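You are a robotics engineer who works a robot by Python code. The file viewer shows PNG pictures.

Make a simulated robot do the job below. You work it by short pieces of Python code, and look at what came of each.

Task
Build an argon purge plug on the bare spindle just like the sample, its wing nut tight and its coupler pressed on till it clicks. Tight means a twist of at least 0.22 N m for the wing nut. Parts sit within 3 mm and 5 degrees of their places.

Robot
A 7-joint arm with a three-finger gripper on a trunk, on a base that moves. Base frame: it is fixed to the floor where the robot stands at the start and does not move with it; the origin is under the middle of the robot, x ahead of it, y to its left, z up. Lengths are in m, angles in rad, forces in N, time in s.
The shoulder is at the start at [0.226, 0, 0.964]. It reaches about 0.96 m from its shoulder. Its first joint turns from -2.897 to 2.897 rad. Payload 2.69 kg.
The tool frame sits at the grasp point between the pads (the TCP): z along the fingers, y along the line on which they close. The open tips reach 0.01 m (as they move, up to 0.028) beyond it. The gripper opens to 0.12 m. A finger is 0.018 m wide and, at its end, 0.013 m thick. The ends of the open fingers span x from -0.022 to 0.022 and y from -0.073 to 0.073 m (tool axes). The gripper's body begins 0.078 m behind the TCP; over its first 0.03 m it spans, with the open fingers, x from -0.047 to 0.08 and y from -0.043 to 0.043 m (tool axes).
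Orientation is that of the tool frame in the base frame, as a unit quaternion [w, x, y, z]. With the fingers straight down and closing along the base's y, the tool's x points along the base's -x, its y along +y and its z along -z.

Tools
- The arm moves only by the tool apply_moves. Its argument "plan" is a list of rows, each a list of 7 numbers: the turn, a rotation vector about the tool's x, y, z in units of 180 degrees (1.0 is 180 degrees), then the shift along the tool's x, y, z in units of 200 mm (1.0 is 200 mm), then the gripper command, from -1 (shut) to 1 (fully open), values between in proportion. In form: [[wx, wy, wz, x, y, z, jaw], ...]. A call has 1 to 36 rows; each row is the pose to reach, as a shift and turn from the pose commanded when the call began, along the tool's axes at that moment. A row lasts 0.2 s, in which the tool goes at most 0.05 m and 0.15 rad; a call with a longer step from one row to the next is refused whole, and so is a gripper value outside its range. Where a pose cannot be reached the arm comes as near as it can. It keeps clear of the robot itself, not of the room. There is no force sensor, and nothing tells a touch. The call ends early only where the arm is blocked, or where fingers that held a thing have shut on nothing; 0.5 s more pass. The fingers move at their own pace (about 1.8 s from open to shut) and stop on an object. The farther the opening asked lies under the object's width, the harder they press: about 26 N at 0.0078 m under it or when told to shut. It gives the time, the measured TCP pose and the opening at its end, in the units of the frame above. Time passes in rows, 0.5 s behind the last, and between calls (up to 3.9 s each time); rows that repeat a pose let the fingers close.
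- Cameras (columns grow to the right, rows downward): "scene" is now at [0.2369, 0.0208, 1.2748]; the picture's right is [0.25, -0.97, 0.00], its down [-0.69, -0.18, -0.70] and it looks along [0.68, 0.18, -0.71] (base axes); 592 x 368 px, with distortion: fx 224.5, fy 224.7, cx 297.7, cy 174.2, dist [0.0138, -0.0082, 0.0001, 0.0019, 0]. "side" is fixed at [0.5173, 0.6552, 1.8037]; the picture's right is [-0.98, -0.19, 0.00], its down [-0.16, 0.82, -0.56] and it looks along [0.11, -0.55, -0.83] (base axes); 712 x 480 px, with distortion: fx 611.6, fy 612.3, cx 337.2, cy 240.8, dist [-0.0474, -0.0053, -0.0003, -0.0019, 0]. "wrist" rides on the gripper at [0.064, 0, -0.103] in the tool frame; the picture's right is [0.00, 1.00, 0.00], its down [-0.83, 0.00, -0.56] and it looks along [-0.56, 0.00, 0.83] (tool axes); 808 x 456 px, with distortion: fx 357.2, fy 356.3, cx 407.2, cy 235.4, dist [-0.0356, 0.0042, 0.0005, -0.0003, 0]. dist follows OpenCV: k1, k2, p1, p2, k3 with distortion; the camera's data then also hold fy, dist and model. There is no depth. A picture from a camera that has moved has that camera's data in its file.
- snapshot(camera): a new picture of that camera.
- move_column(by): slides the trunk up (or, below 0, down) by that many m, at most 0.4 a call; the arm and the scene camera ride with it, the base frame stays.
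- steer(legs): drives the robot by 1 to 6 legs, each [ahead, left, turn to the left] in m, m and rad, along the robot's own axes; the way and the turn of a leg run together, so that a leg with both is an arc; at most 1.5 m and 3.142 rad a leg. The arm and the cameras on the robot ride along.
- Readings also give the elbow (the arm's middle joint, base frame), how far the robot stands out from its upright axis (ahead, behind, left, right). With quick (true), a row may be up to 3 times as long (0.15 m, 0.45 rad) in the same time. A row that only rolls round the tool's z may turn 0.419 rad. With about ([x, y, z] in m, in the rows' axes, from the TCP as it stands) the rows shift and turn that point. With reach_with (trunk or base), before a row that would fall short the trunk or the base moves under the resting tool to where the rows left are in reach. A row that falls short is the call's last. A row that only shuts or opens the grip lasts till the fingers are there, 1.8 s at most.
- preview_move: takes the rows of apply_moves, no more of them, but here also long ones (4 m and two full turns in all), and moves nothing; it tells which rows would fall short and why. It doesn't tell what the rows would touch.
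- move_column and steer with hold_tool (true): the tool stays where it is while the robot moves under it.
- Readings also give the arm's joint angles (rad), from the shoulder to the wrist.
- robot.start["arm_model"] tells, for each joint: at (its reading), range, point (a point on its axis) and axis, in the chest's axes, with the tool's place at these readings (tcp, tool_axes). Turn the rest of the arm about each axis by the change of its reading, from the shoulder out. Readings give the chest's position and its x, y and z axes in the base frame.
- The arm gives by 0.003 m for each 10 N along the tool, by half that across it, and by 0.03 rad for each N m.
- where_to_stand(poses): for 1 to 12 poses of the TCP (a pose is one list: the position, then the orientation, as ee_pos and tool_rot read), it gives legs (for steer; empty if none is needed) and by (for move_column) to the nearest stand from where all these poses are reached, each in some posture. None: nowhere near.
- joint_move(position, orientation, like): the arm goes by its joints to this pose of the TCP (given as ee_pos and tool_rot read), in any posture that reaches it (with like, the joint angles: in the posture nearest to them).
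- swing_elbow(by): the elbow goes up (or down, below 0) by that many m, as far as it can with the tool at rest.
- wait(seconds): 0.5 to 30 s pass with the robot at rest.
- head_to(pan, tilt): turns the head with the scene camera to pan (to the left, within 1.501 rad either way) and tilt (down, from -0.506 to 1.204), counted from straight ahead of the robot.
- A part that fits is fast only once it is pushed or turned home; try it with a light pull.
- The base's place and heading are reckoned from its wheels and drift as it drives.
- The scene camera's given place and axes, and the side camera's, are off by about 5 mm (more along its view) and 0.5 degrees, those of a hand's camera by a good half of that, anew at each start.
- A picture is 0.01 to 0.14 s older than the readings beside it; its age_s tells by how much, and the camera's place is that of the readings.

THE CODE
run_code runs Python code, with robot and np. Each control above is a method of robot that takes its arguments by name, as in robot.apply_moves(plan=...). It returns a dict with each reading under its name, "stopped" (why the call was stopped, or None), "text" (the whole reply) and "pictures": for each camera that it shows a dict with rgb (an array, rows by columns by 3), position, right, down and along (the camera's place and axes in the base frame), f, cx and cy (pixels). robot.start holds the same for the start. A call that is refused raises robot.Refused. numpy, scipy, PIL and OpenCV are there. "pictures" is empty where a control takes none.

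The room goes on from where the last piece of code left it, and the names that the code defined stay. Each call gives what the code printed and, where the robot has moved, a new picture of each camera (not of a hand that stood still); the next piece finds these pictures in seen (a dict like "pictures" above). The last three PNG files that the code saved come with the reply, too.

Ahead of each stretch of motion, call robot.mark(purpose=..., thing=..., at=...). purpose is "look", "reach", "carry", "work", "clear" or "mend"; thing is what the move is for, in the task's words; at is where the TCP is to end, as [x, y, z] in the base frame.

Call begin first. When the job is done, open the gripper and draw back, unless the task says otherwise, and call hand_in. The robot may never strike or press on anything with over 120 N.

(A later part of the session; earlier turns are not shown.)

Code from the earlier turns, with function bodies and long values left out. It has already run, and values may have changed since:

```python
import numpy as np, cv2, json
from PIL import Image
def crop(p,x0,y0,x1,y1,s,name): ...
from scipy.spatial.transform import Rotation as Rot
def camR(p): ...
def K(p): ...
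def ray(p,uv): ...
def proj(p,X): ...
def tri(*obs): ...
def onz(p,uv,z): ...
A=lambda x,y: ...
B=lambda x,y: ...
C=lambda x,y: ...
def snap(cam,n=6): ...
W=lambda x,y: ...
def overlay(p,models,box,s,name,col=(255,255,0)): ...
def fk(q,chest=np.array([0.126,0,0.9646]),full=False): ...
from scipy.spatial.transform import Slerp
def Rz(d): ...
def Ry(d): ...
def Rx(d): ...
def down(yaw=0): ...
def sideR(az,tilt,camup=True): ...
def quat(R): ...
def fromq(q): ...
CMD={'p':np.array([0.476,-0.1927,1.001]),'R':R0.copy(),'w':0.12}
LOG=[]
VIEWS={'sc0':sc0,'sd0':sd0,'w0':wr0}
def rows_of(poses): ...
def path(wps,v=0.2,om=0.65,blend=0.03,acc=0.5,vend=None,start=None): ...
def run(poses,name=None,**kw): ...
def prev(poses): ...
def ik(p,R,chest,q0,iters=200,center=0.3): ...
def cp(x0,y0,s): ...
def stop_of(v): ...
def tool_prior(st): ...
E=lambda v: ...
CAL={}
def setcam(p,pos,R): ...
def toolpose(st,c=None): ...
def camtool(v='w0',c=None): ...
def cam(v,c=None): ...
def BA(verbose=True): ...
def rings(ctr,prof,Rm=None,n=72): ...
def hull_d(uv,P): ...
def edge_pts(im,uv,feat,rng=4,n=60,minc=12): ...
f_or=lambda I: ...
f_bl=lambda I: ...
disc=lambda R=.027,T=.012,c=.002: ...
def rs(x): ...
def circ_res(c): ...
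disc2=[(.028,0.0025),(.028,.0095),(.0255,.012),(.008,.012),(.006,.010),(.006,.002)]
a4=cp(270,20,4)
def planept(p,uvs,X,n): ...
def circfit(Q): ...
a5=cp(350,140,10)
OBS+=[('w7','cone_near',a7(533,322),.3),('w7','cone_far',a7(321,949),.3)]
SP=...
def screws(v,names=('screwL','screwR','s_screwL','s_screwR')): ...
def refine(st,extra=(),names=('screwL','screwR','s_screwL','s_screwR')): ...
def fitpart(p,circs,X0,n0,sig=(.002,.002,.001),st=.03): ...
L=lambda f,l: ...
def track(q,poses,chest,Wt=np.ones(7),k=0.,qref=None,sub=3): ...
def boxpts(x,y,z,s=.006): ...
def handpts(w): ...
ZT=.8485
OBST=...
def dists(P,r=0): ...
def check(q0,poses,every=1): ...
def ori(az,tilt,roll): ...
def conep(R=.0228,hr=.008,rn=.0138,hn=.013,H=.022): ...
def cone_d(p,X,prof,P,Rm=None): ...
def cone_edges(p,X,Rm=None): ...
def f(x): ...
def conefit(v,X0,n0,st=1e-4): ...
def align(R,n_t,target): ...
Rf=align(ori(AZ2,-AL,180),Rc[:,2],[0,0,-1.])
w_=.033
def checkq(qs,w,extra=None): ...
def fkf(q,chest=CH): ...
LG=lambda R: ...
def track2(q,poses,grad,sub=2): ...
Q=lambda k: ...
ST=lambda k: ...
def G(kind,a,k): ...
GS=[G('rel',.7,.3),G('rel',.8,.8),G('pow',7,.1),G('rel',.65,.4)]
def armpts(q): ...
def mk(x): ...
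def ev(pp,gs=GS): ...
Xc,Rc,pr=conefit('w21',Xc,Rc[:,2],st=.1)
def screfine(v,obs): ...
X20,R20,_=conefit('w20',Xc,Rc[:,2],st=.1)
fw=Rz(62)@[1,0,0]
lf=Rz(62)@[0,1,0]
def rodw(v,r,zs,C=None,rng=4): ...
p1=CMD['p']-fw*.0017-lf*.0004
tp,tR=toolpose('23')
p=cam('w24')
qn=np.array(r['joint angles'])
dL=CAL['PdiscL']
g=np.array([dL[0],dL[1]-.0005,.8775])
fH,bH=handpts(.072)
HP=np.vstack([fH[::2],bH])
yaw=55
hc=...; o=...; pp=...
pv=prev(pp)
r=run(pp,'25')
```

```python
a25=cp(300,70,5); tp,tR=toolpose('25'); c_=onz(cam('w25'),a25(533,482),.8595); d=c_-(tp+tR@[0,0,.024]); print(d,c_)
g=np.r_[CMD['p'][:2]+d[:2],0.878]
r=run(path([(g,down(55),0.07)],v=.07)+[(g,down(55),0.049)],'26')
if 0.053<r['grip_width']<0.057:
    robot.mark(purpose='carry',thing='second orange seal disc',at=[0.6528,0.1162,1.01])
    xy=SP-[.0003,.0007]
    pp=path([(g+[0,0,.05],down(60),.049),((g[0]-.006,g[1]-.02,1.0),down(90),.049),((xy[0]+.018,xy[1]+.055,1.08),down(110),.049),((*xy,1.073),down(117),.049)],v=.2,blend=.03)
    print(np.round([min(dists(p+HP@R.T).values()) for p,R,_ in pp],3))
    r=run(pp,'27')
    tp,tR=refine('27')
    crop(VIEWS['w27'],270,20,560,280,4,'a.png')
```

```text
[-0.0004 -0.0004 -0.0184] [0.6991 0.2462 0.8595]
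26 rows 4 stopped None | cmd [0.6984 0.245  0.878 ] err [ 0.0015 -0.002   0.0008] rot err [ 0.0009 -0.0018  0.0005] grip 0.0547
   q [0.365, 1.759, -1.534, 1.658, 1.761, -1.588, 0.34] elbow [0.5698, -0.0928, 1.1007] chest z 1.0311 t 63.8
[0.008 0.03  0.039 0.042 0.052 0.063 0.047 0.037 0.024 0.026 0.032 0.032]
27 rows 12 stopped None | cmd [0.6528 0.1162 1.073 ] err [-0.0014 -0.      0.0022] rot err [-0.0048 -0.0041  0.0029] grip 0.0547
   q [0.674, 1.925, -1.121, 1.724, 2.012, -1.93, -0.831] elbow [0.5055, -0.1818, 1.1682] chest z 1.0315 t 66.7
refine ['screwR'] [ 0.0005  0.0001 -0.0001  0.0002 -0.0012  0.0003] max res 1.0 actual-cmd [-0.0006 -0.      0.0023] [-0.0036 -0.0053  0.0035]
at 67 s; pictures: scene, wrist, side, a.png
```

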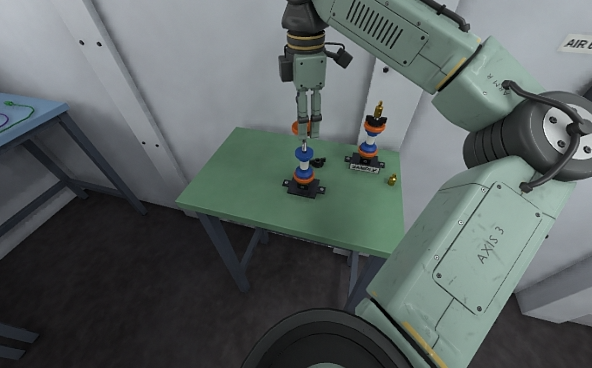

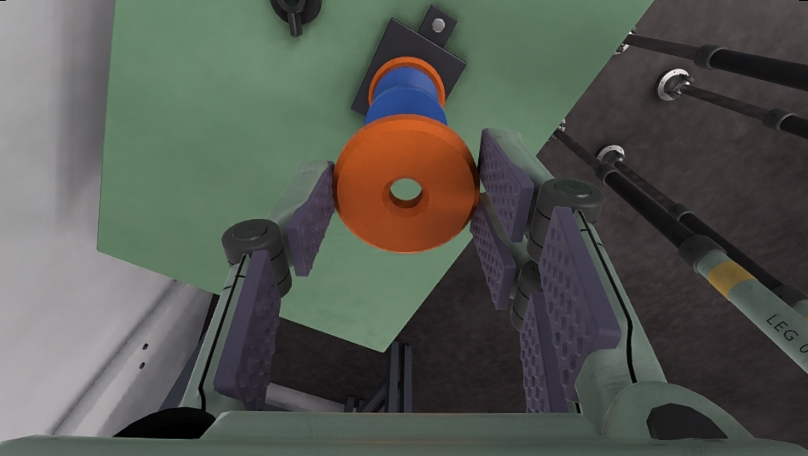

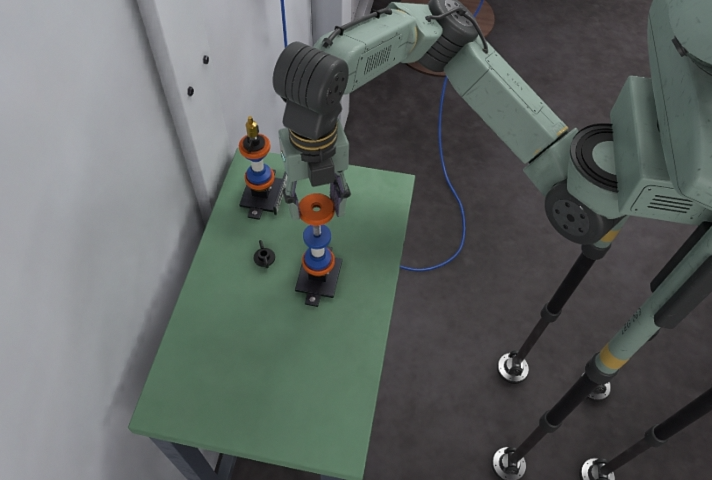

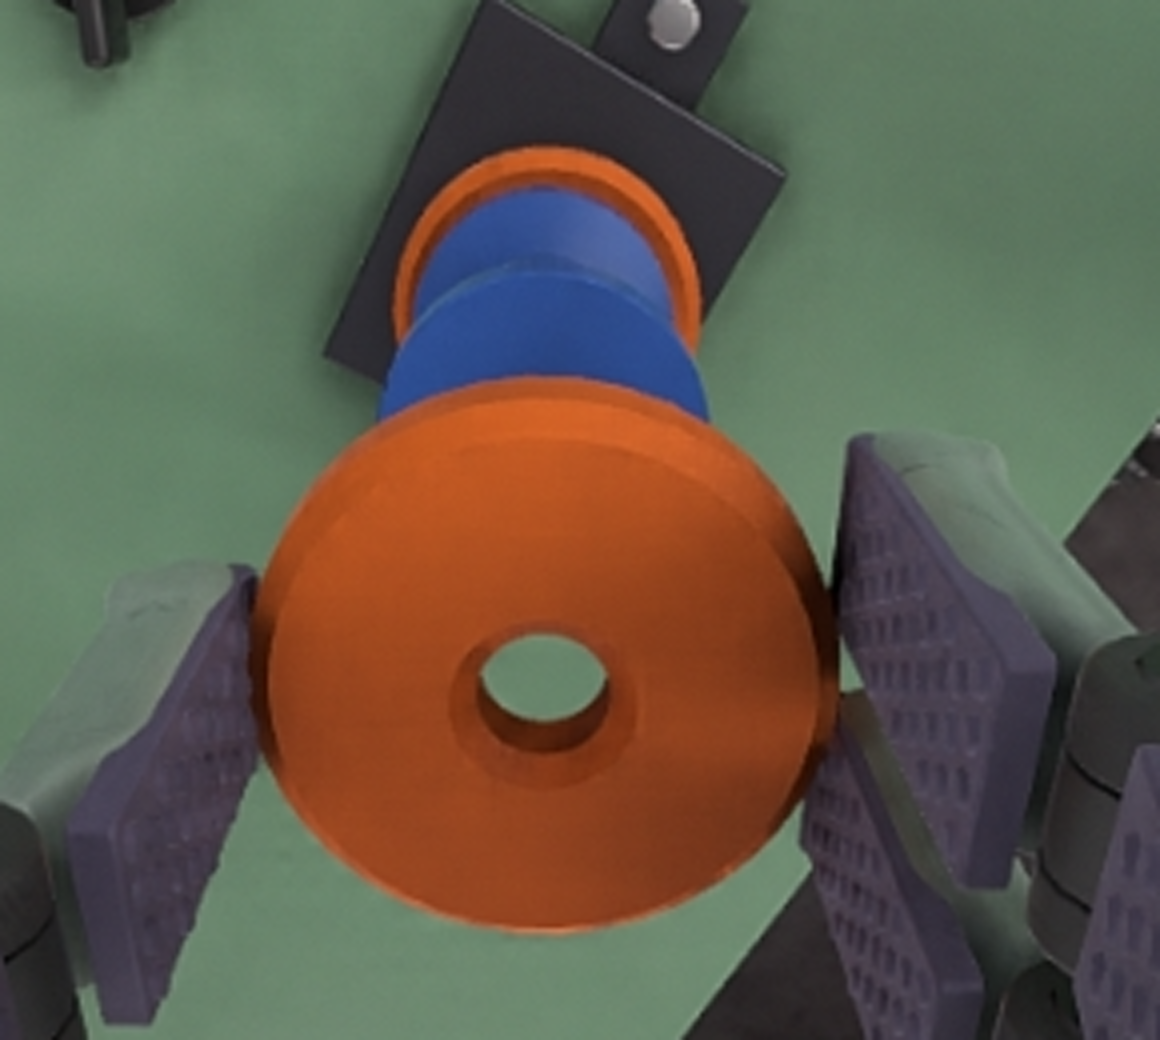

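```python
Xd=planept(camtool('w27'),[a4(543,693)],np.array([0,0,.020]),np.array([0,0,1.]))[0]; dxy=SP-(tp+tR@(Xd+[0,0,.004]))[:2]; print(Xd,dxy); assert np.linalg.norm(dxy)<.002
xy=CMD['p'][:2]+dxy
r=run(path([((*xy,1.066),down(117),.049),((*xy,1.0095),down(117),.049)],v=.06),'28')
robot.mark(purpose='clear',thing='second orange seal disc',at=CMD['p'].tolist())
r=run([(CMD['p'],down(117),.068)],'29')
tp,tR=refine('29')
overlay(cam('w29'),[((*SP,.9796),disc2),((*SP,0),[(.0032,1.0311)])],(300,90,520,290),5,'a.png')
a=overlay(cam('w28'),[],(300,90,520,290),5,'b.png')
crop((255*(VIEWS['w27']['rgb']/255.)**.6).astype(np.uint8),255,0,335,50,12,'c.png')
```

```text
[-0.0008 -0.0001  0.02  ] [0.0011 0.0001]
28 rows 7 stopped None | cmd [0.6539 0.1163 1.0095] err [-0.0005 -0.0009  0.0013] rot err [ 0.001   0.0017 -0.0015] grip 0.0547
   q [0.724, 1.894, -1.241, 1.84, 1.977, -1.785, -0.827] elbow [0.4993, -0.201, 1.1553] chest z 1.0319 t 68.4
29 rows 1 stopped None | cmd [0.6539 0.1163 1.0095] err [-0.0005 -0.0006  0.0013] rot err [ 0.001   0.0017 -0.0015] grip 0.068
   q [0.724, 1.892, -1.241, 1.84, 1.977, -1.785, -0.827] elbow [0.4993, -0.201, 1.1553] chest z 1.0319 t 69.2
refine ['screwR'] [ 0.0006  0.0004 -0.0001  0.0007 -0.0009  0.0003] max res 1.1 actual-cmd [-0.0001 -0.0004  0.0012] [ 0.001  -0.0008  0.0015]
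at 69 s; pictures: scene, wrist, side, a.png, b.png, c.png
```

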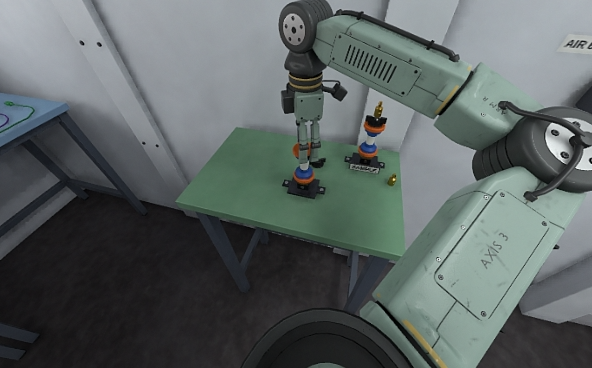

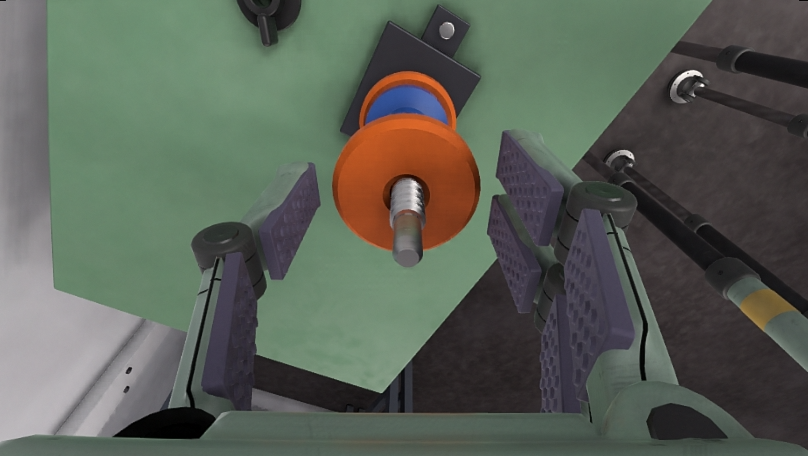

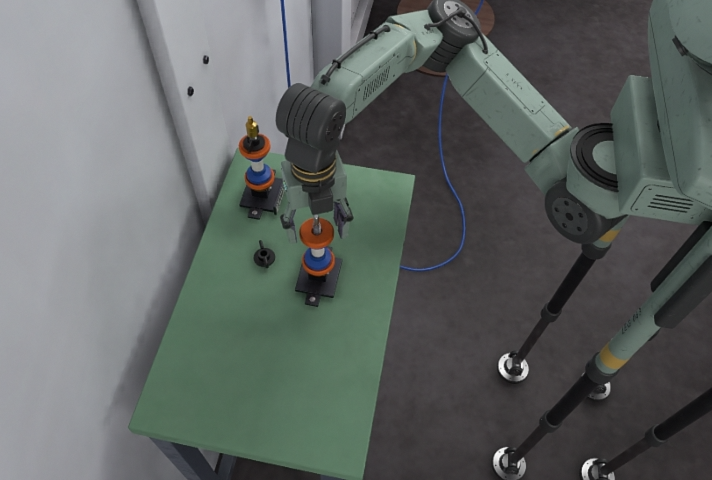

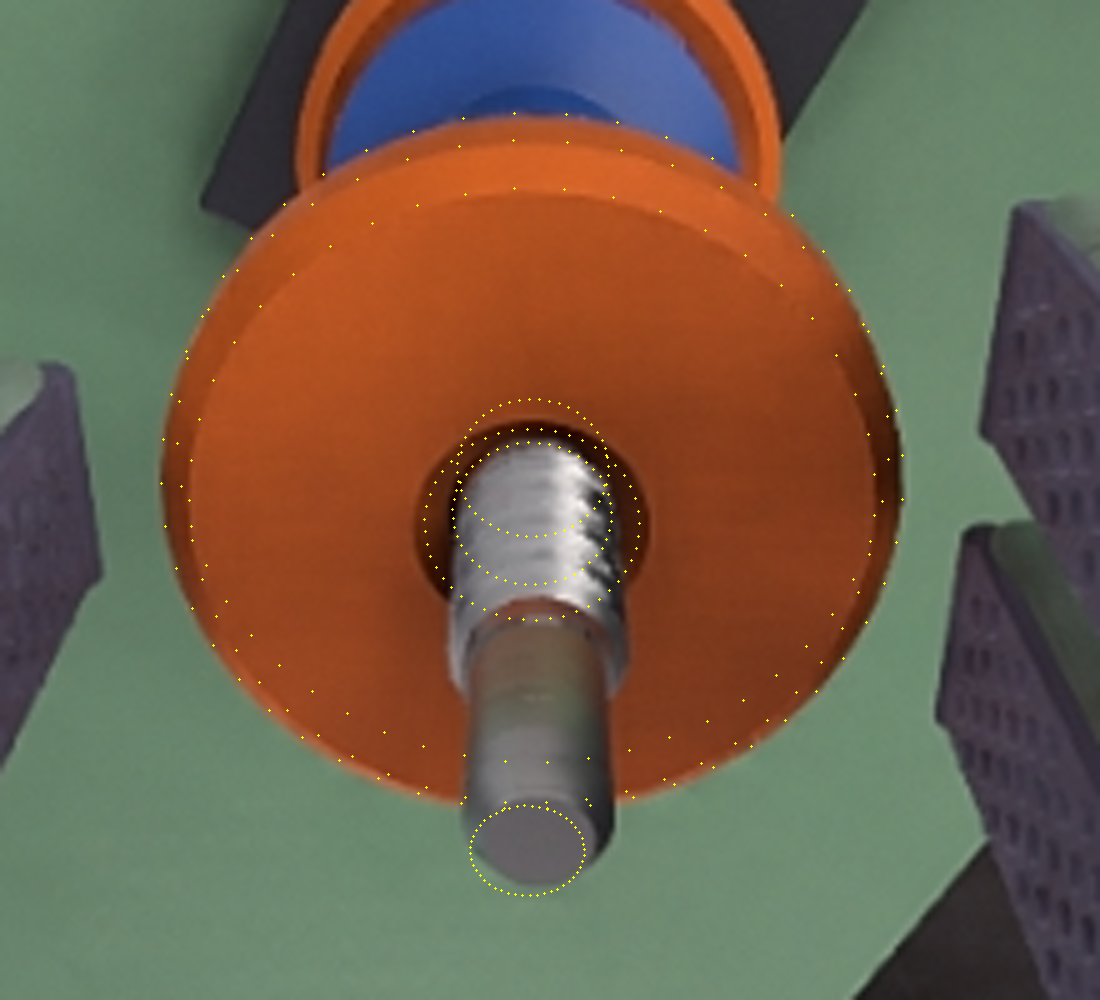

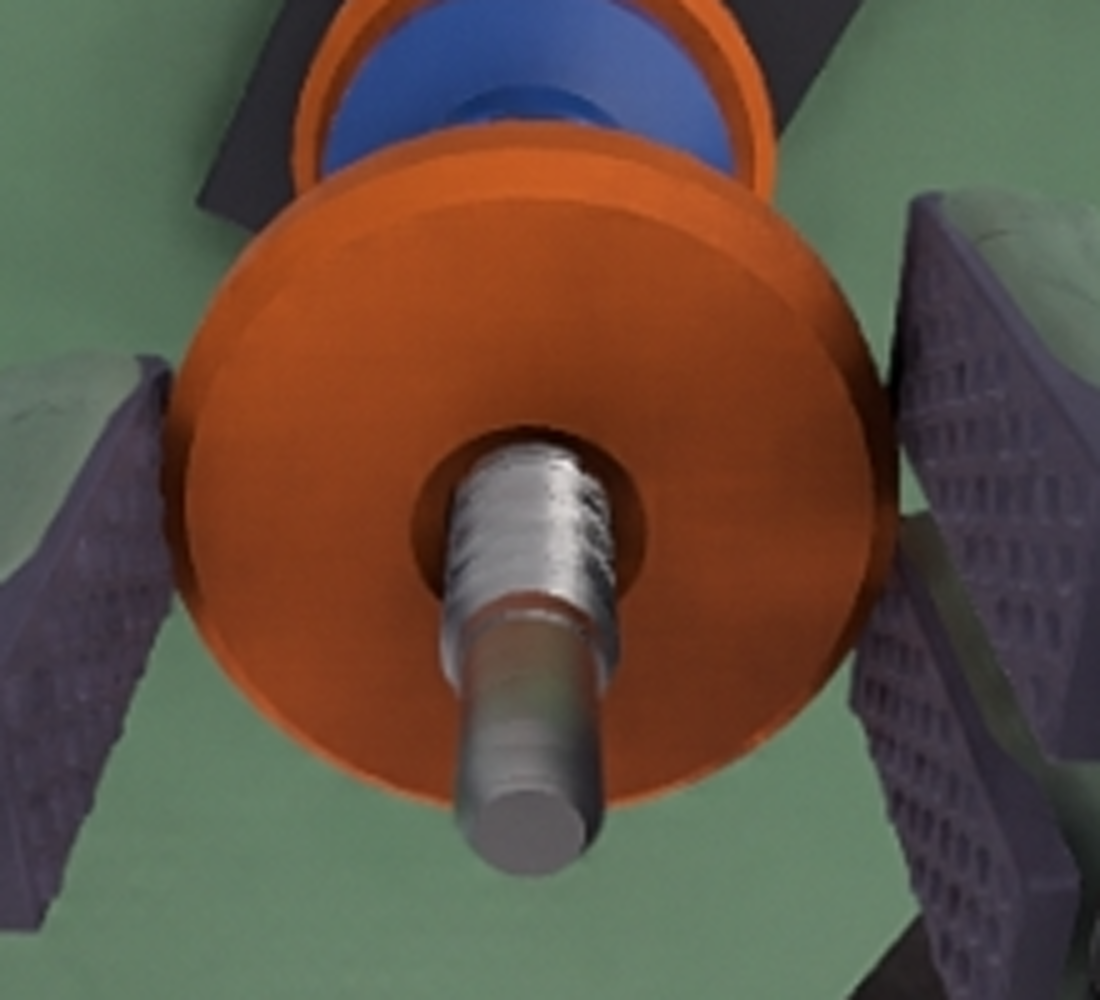

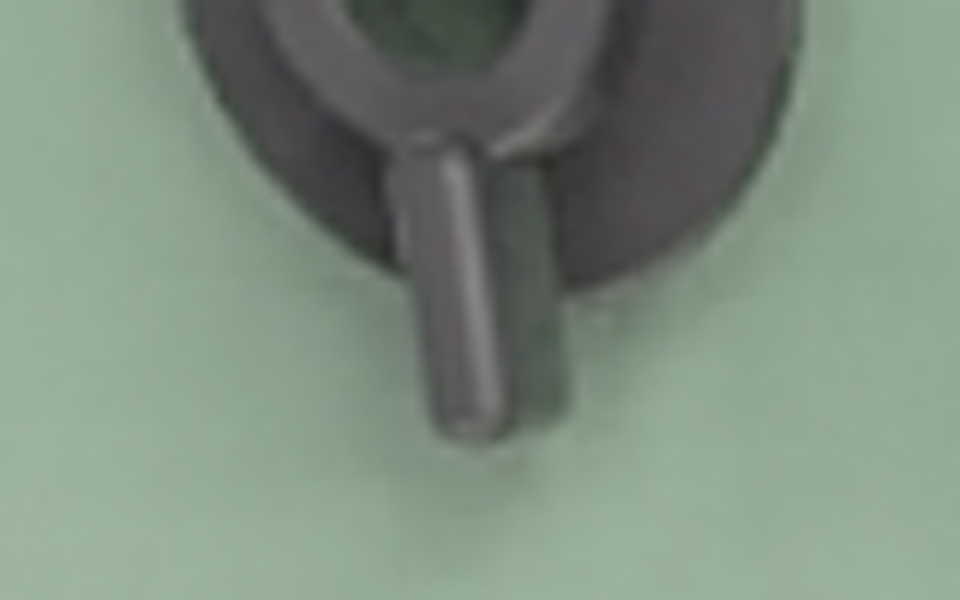

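```python
def gam(p,g=.55): q=dict(p); q['rgb']=(255*(p['rgb']/255.)**g).astype(np.uint8); return q
NUT=dict(rf=.019,hf=.003,rh=.0105,hh=.017,rw=.029,w0=.006,w1=.024,t=.0025)
def nutov(p,X,ang,box,s,name,Rm=np.eye(3),more=[]):
    N=NUT; c=overlay(gam(p),[(X,[(N['rf'],0),(N['rf'],N['hf']),(N['rh'],N['hf']),(N['rh'],N['hh']),(.0063,N['hh'])],Rm)]+more,box,s,None)
    for sg in(1,-1):
        for y in(-N['t'],N['t']):
            V=np.array([[N['rh'],y,N['w0']],[N['rw'],y,N['w0']],[N['rw'],y,N['w1']],[N['rh'],y,N['w1']]])*[sg,1,1]
            uv=(proj(p,np.array(X)+V@(Rm@Rz(ang)).T)-box[:2]+.5)*s-.5; cv2.polylines(c,[uv.round().astype(np.int32)],True,(0,255,255),1)
    if name: Image.fromarray(c).save(name)
    return c
nx=np.r_[CAL['Pnut'][:2],ZT]
a=nutov(cam('w6'),nx,117,(290,220,385,290),8,None); b=nutov(cam('w12'),nx,117,(50,260,145,330),8,None); c=nutov(cam('w29'),nx,117,(220,0,315,70),8,None); d=nutov(cam('w2'),nx,117,(440,220,535,290),8,None)
Image.fromarray(np.vstack([np.hstack([a,b]),np.hstack([c,d])])).save('a.png')
SS=(CAL['Ps_screwL']+CAL['Ps_screwR'])[:2]/2; print(SS,CAL['Ps_top'],CAL['Pcoupler'])
CP=[(.009,0),(.009,.022),(.004,.026),(.003,.04)]
nutov(cam('w4'),np.r_[CAL['Ps_top'][:2]*.5+SS*.5,.9916],91,(15,215,175,355),8,'b.png',more=[((*CAL['Ps_top'][:2],CAL['Ps_top'][2]-.04),CP),((*SS,.9796),disc2[:3])]);
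overlay(cam('w4'),[((*CAL['Pcoupler'][:2],ZT),CP)],(70,55,150,110),10,'c.png');
```

```text
[ 0.8014 -0.0451] [ 0.8002 -0.0445  1.0579] [ 0.7286 -0.1239  0.8881]
at 69 s; pictures: a.png, b.png, c.png
```

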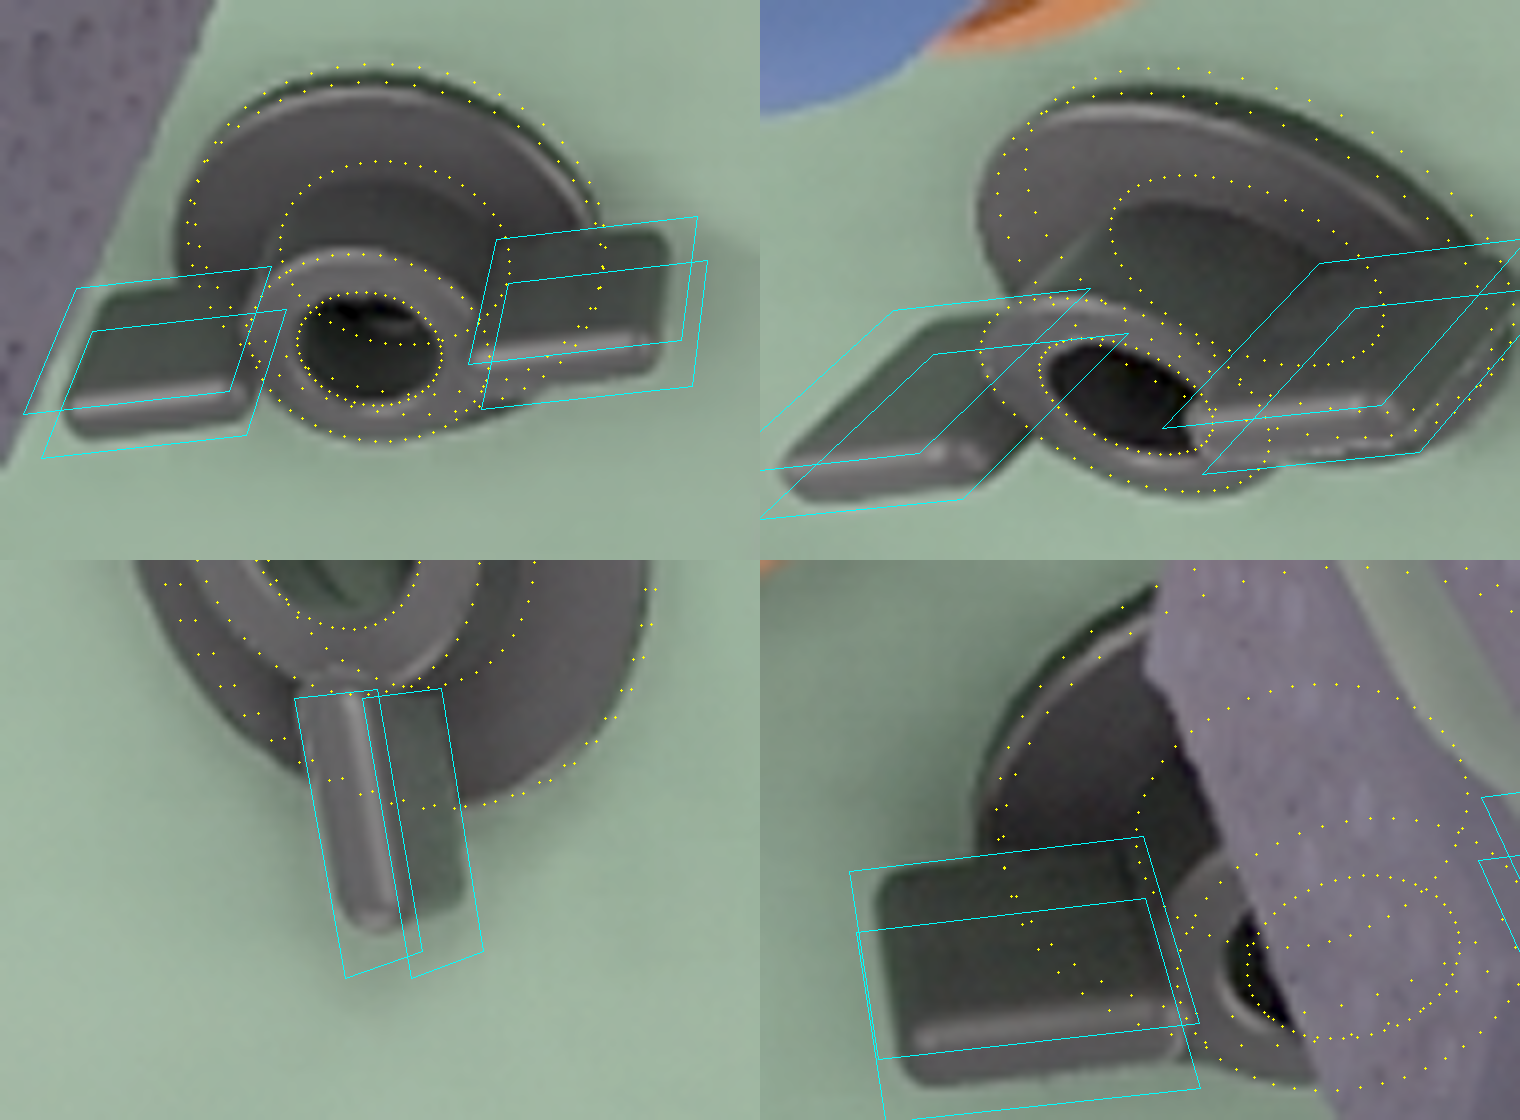

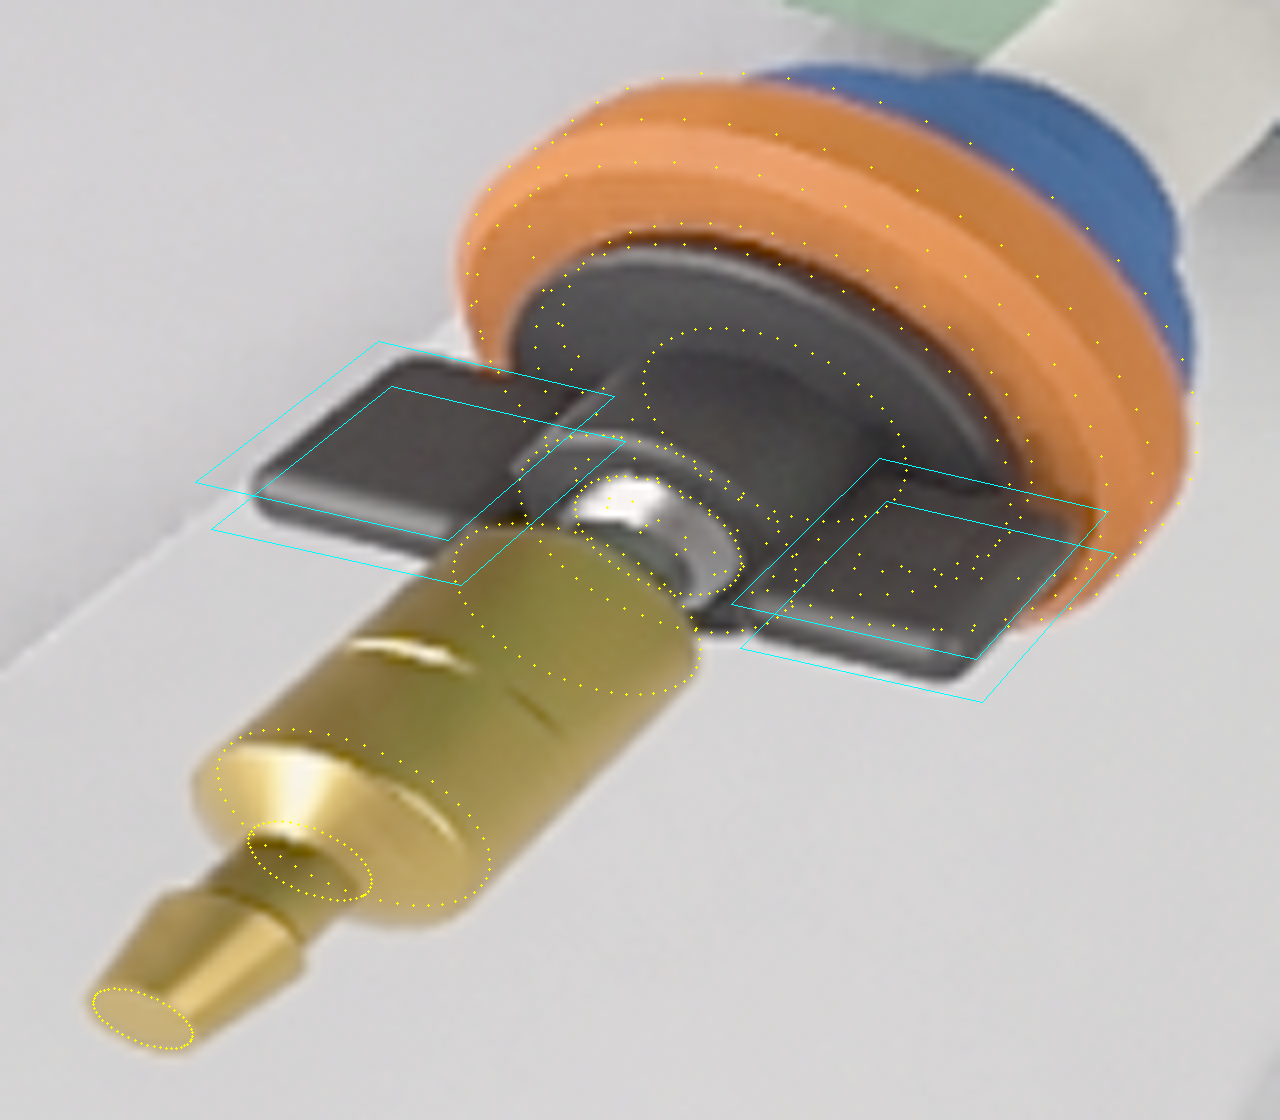

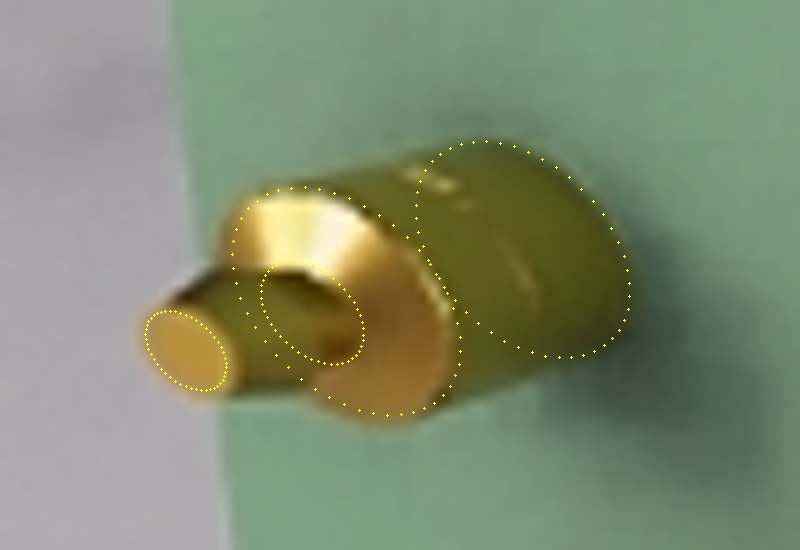

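```python
NUT.update(hf=.005,rh=.011,rw=.027,w0=.007,w1=.022)
OBST['upper']=(SP,.029,.993); OBST.pop('discL')
g=np.array([.7578,.0977,.8813])
robot.mark(purpose='reach',thing='wing nut',at=g.tolist())
pp=path([(CMD['p']+[.008,-.012,.066],down(117),.066),((g[0]-.006,g[1],1.05),down(116),.046),(g+[0,0,.024],down(116),.042)],v=.18,blend=.028)
print(np.round([min(dists(p+np.vstack(handpts(w))@R.T).values()) for p,R,w in pp],3))
qn=np.array(LOG[-1][3]['joint angles']); print(ev(pp,GS[:1]))
r=run(pp,'30')
nutov(cam('w30'),nx,116,(330,90,490,250),7,'a.png');
```

```text
[0.004 0.026 0.017 0.009 0.034 0.031 0.029 0.028 0.027 0.009 0.002]
[[ 1.1089  0.0612  0.1028 -1.6386  2.1288]]
30 rows 11 stopped None | cmd [0.7578 0.0977 0.9053] err [-0.0007  0.0004  0.0005] rot err [-0.0028 -0.0006  0.0026] grip 0.0425
   q [0.632, 1.74, -1.456, 1.6, 1.742, -1.682, -1.038] elbow [0.5318, -0.1792, 1.0979] chest z 1.0317 t 71.9
at 72 s; pictures: scene, wrist, side, a.png
```

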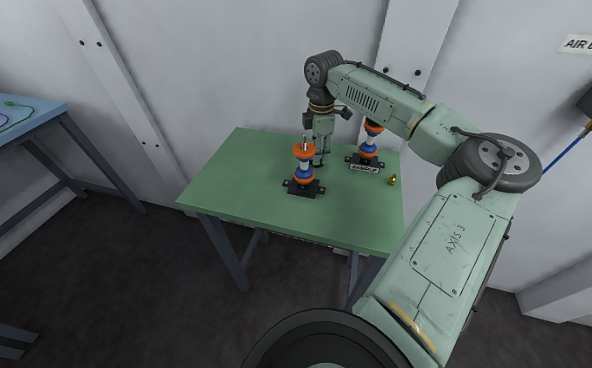

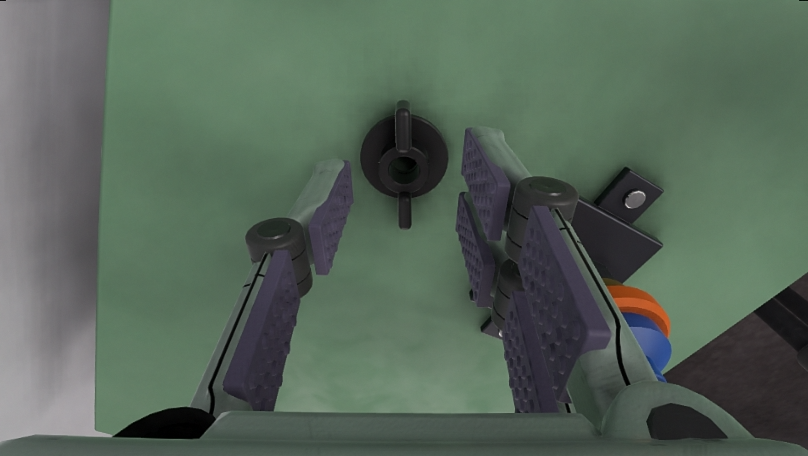

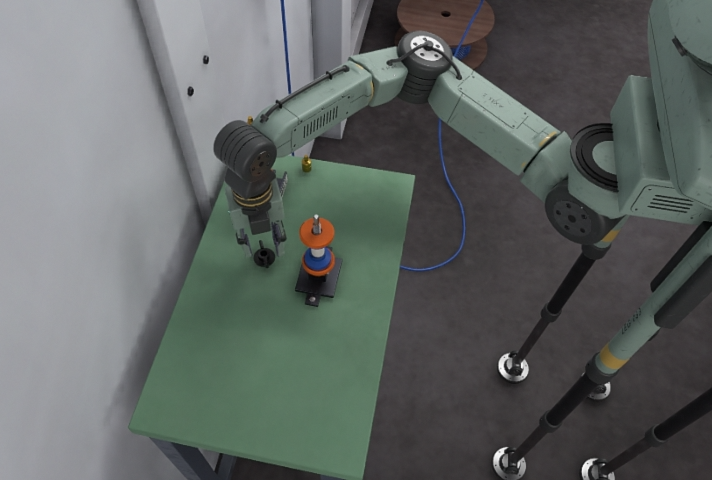

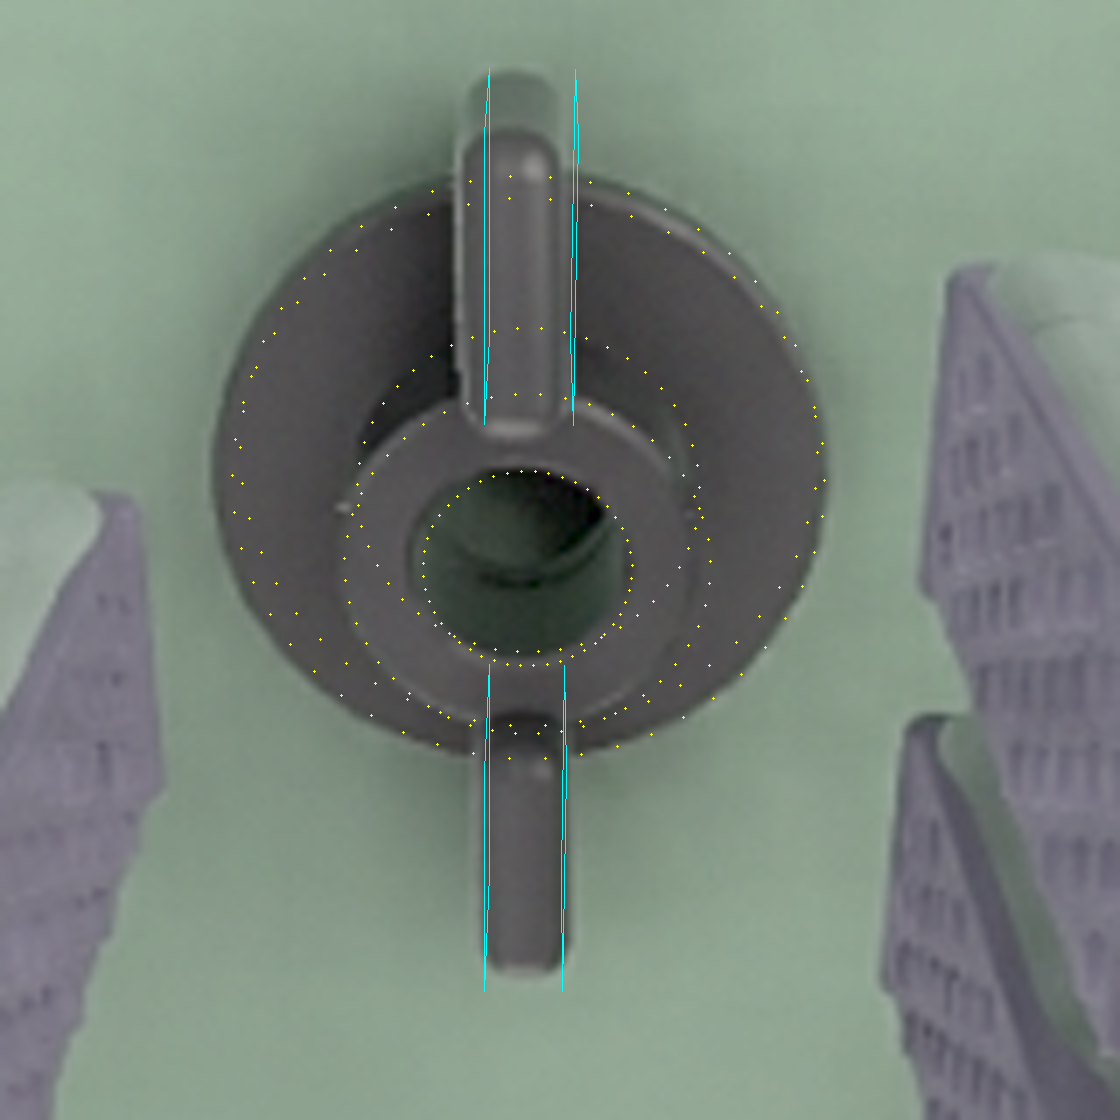

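```python
a30=cp(330,90,7); tp,tR=toolpose('30'); c_=onz(cam('w30'),a30(514,563),ZT+.017); d=c_-(tp+tR@[0,.0005,.022]); print(d,c_)
g=np.r_[CMD['p'][:2]+d[:2],0.8817]
r=run(path([(g,down(114.5),0.038)],v=.07)+[(g,down(114.5),0.013)],'31')
if 0.018<r['grip_width']<0.024:
    robot.mark(purpose='carry',thing='wing nut',at=[0.653,0.1165,1.046])
    xy=SP-[.0,.0004]; OBST.pop('nut')
    pp=path([(g+[0,0,.025],down(117),.013),((g[0]-.003,g[1]+.002,1.02),down(175),.013),((xy[0]+.07,xy[1]-.01,1.085),down(205),.013),((*xy,1.077),down(230),.013)],v=.2,om=.7,blend=.03)
    HP=np.vstack(handpts(.021)); print(np.round([min(dists(p+HP@R.T).values()) for p,R,_ in pp],3)); pv=prev(pp); assert 'every row' in pv['text']
    r=run(pp,'32')
    tp,tR=refine('32')
    crop(gam(VIEWS['w32']),330,70,490,260,6,'a.png')
    crop(VIEWS['sd32'],290,180,350,250,12,'b.png')
```

```text
[ 0.0014  0.0009 -0.0181] [0.7588 0.0985 0.8655]
31 rows 4 stopped None | cmd [0.7592 0.0986 0.8817] err [-0.0003 -0.      0.0004] rot err [-0.0006  0.0028 -0.0001] grip 0.0205
   q [0.634, 1.705, -1.478, 1.614, 1.709, -1.658, -1.005] elbow [0.5342, -0.183, 1.0838] chest z 1.0317 t 74.0
[0.015 0.029 0.034 0.039 0.043 0.047 0.051 0.051 0.052 0.051 0.053 0.058 0.05  0.034 0.021 0.019 0.017 0.018]
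every row is in reach
32 rows 18 stopped None | cmd [0.6531 0.1165 1.077 ] err [ 0.0007 -0.0009  0.0001] rot err [ 0.0008 -0.0018 -0.0017] grip 0.0205
   q [0.672, 1.923, -1.121, 1.717, 2.012, -1.932, -2.805] elbow [0.5074, -0.1825, 1.1703] chest z 1.0322 t 78.1
refine ['s_screwL'] [ 0.0008 -0.      0.0003 -0.0003 -0.0025  0.0008] max res 1.7 actual-cmd [ 0.0013 -0.0001  0.    ] [-0.0001 -0.0032  0.0008]
at 78 s; pictures: scene, wrist, side, a.png, b.png
```

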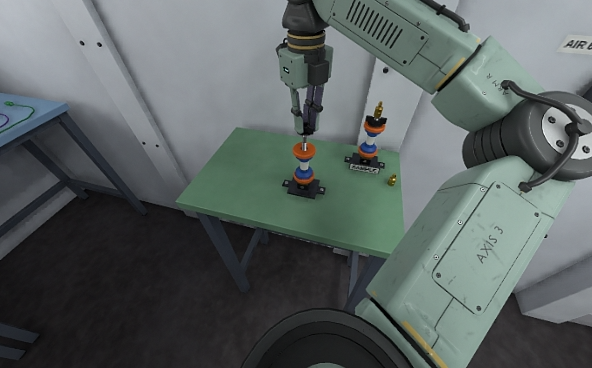

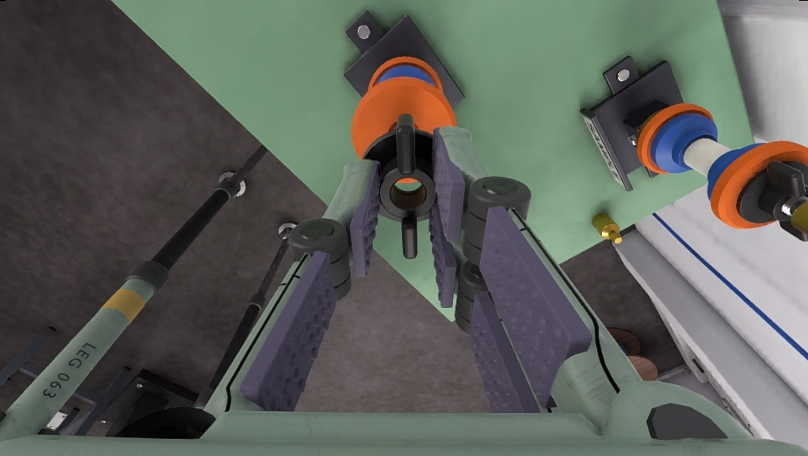

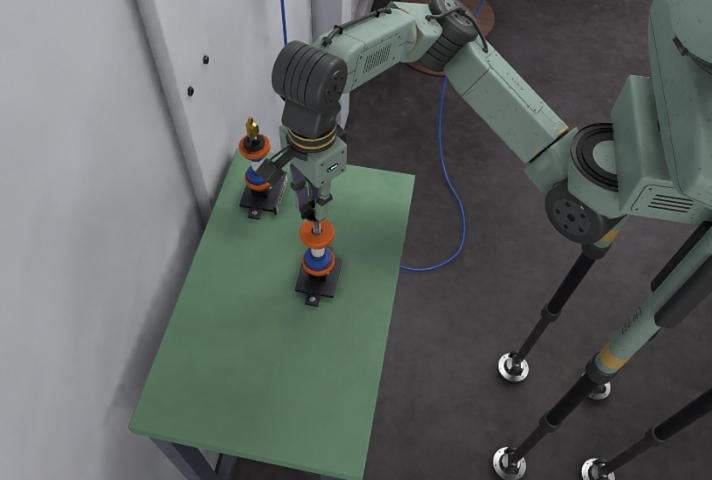

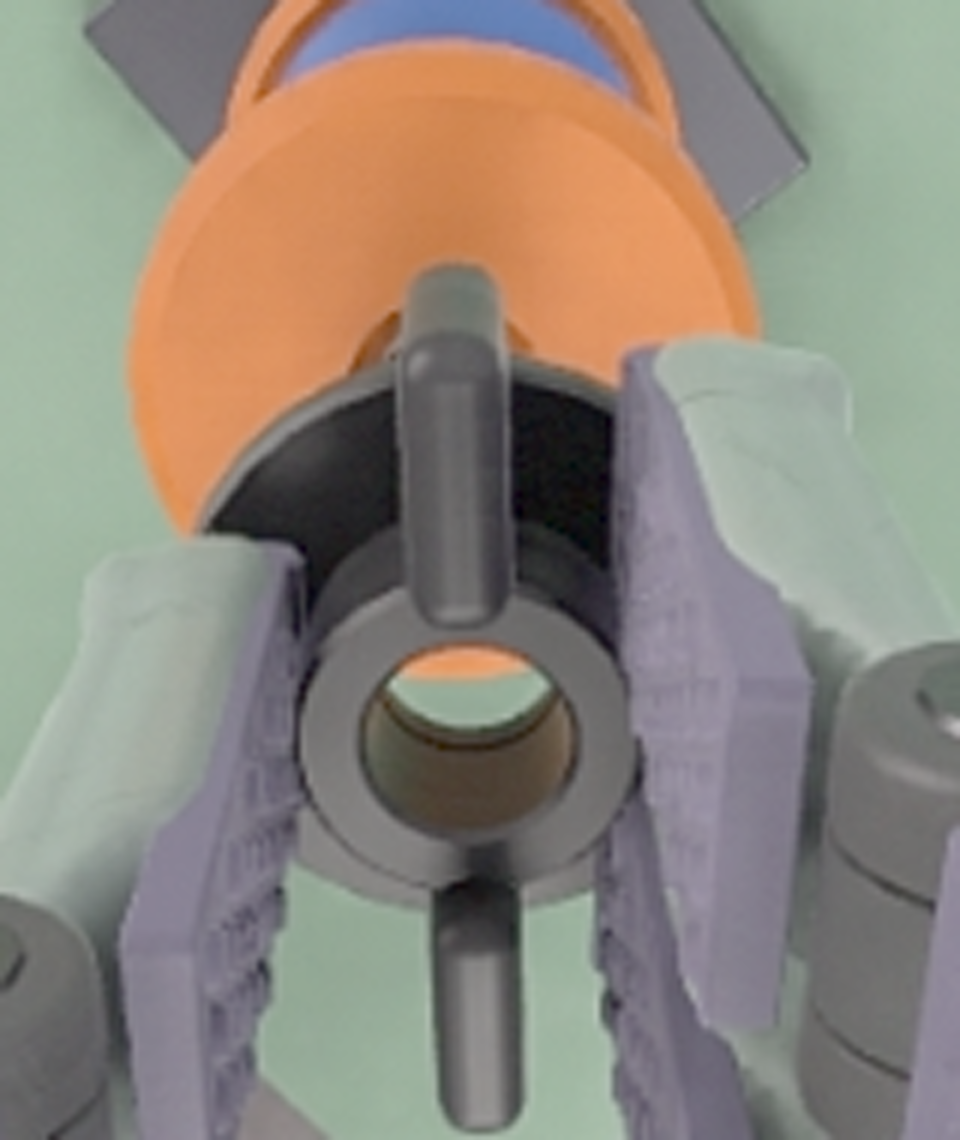

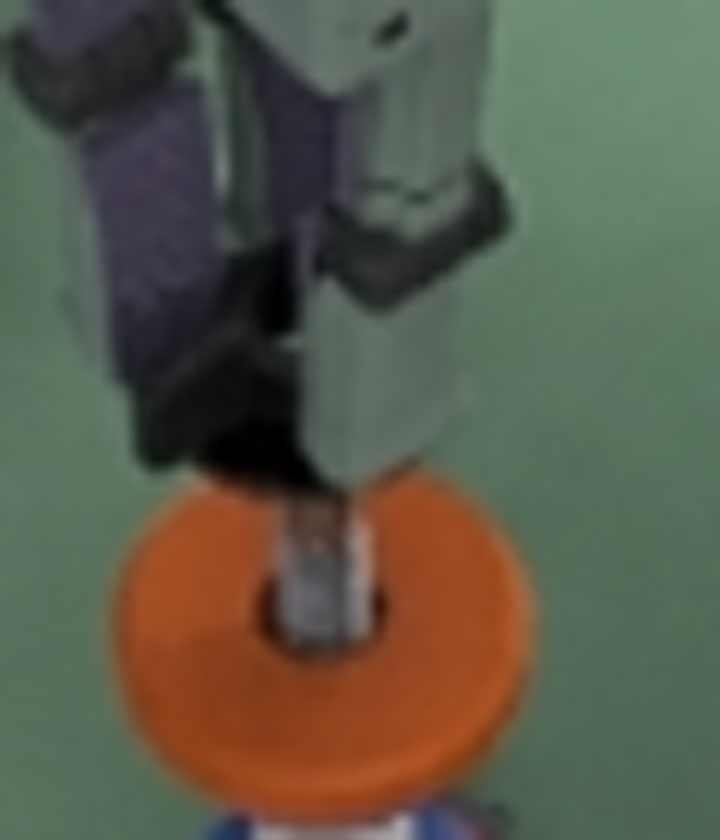

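```python
a32=cp(330,70,6)
for v in('w27','w29','w30','w32','w9','w14','w16'): OBS+=screws(v)
OBS+=[('w29','sp_top',cp(300,90,5)(537,841),.4),('w10','sp_top',a5(561,569),.4)]
G_=VIEWS['w32']['rgb'].astype(float).min(2)[22:43,353:374]; w__=np.clip((G_-80)/40,0,1)*(np.hypot(*np.mgrid[-10:11,-10:11])<9); yy,xx=np.mgrid[22:43,353:374]; uv=np.array([(xx*w__).sum(),(yy*w__).sum()])/w__.sum(); print(uv,proj(cam('w32'),CAL['PscrewL']))
OBS+=[('w32','screwL',uv,.4)]+screws('w10')
BA(False)
for k in('sp_top','sp_flange','screwR','coupler','s_top'): print(k,CAL['P'+k])
SP=CAL['Psp_top'][:2].copy(); ZTIP=CAL['Psp_top'][2]
z0=toolpose('31')[0][2]-ZT-.017; print(z0)
Xn,nn=fitpart(camtool('w32'),[(.0065,-.0003,L(a32,[(467,645),(469,832),(365,739),(572,739)])),(.0108,-.0005,L(a32,[(299,738),(638,738),(400,592),(535,592),(380,868),(560,868)])),(.0065,-.017,L(a32,[(468,731),(400,703),(535,703)])),(.0195,-.0128,L(a32,[(400,904),(540,905),(300,866)]))],[0,0,z0],[0,0,-1],sig=(.001,.001,.001),st=.01)
tp,tR=toolpose('32'); print(tp-CMD['p'],'nut top world',tp+tR@Xn,tR@nn)
```

```text
[363.2425  31.6564] [[363.2262  31.5516]]
  big w1 discR2 [ 0.3632 -1.9747]
  pad w4 1 1 [ 1.3235 -0.4265]
cost 63.963750655454334 239
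w [ 0.0003  0.0016  0.0046  0.0001 -0.0029  0.007 ] +- [0.0002 0.0003 0.0005 0.0011 0.0009 0.0008]
sp_top [0.6527 0.1167 1.0312]
sp_flange [0.6527 0.1167 0.8941]
screwR [0.6521 0.0646 0.8559]
coupler [ 0.7282 -0.1239  0.8885]
s_top [ 0.7999 -0.0445  1.0581]
0.01717072519106745
part [0.0001 0.0007 0.0178] [ 0.0216  0.0023 -0.9998] dr [-0.0001 -0.0002  0.0004  0.    ] max res 2.2
[ 0.0008 -0.0003 -0.0002] nut top world [0.6546 0.1158 1.0591] [0.0136 0.0157 0.9998]
at 78 s; pictures: none, as the robot has not moved
```

```python
xy=CMD['p'][:2]+(SP-(tp+tR@(Xn+[0,0,.008]))[:2])*.85
r=run(path([((*xy,1.071),down(230),.013),((*xy,1.047),down(230),.013)],v=.04),'33')
def tipview(st,name='a.png',box=(350,140,470,260)):
    tp,tR=refine(st); overlay(gam(cam('w'+st),.7),[((*SP,0),[(.0032,ZTIP)]),(tp+tR@Xn,[(.0065,0)])],box,8,name); print('nut top world',tp+tR@Xn); return tp,tR
tp,tR=tipview('33')
```

```text
33 rows 5 stopped None | cmd [0.6515 0.1173 1.047 ] err [-0.0005 -0.0002  0.0004] rot err [-0.001  -0.0027 -0.0035] grip 0.0205
   q [0.688, 1.885, -1.152, 1.782, 1.983, -1.89, -2.782] elbow [0.5075, -0.191, 1.1563] chest z 1.0317 t 79.3
refine ['s_screwL'] [ 0.0004 -0.      0.0002 -0.0002 -0.0011  0.0004] max res 0.7 actual-cmd [0.0002 0.0002 0.0005] [-0.0017 -0.0028 -0.001 ]
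nut top world [0.6524 0.117  1.0297]
at 79 s; pictures: scene, wrist, side, a.png
```

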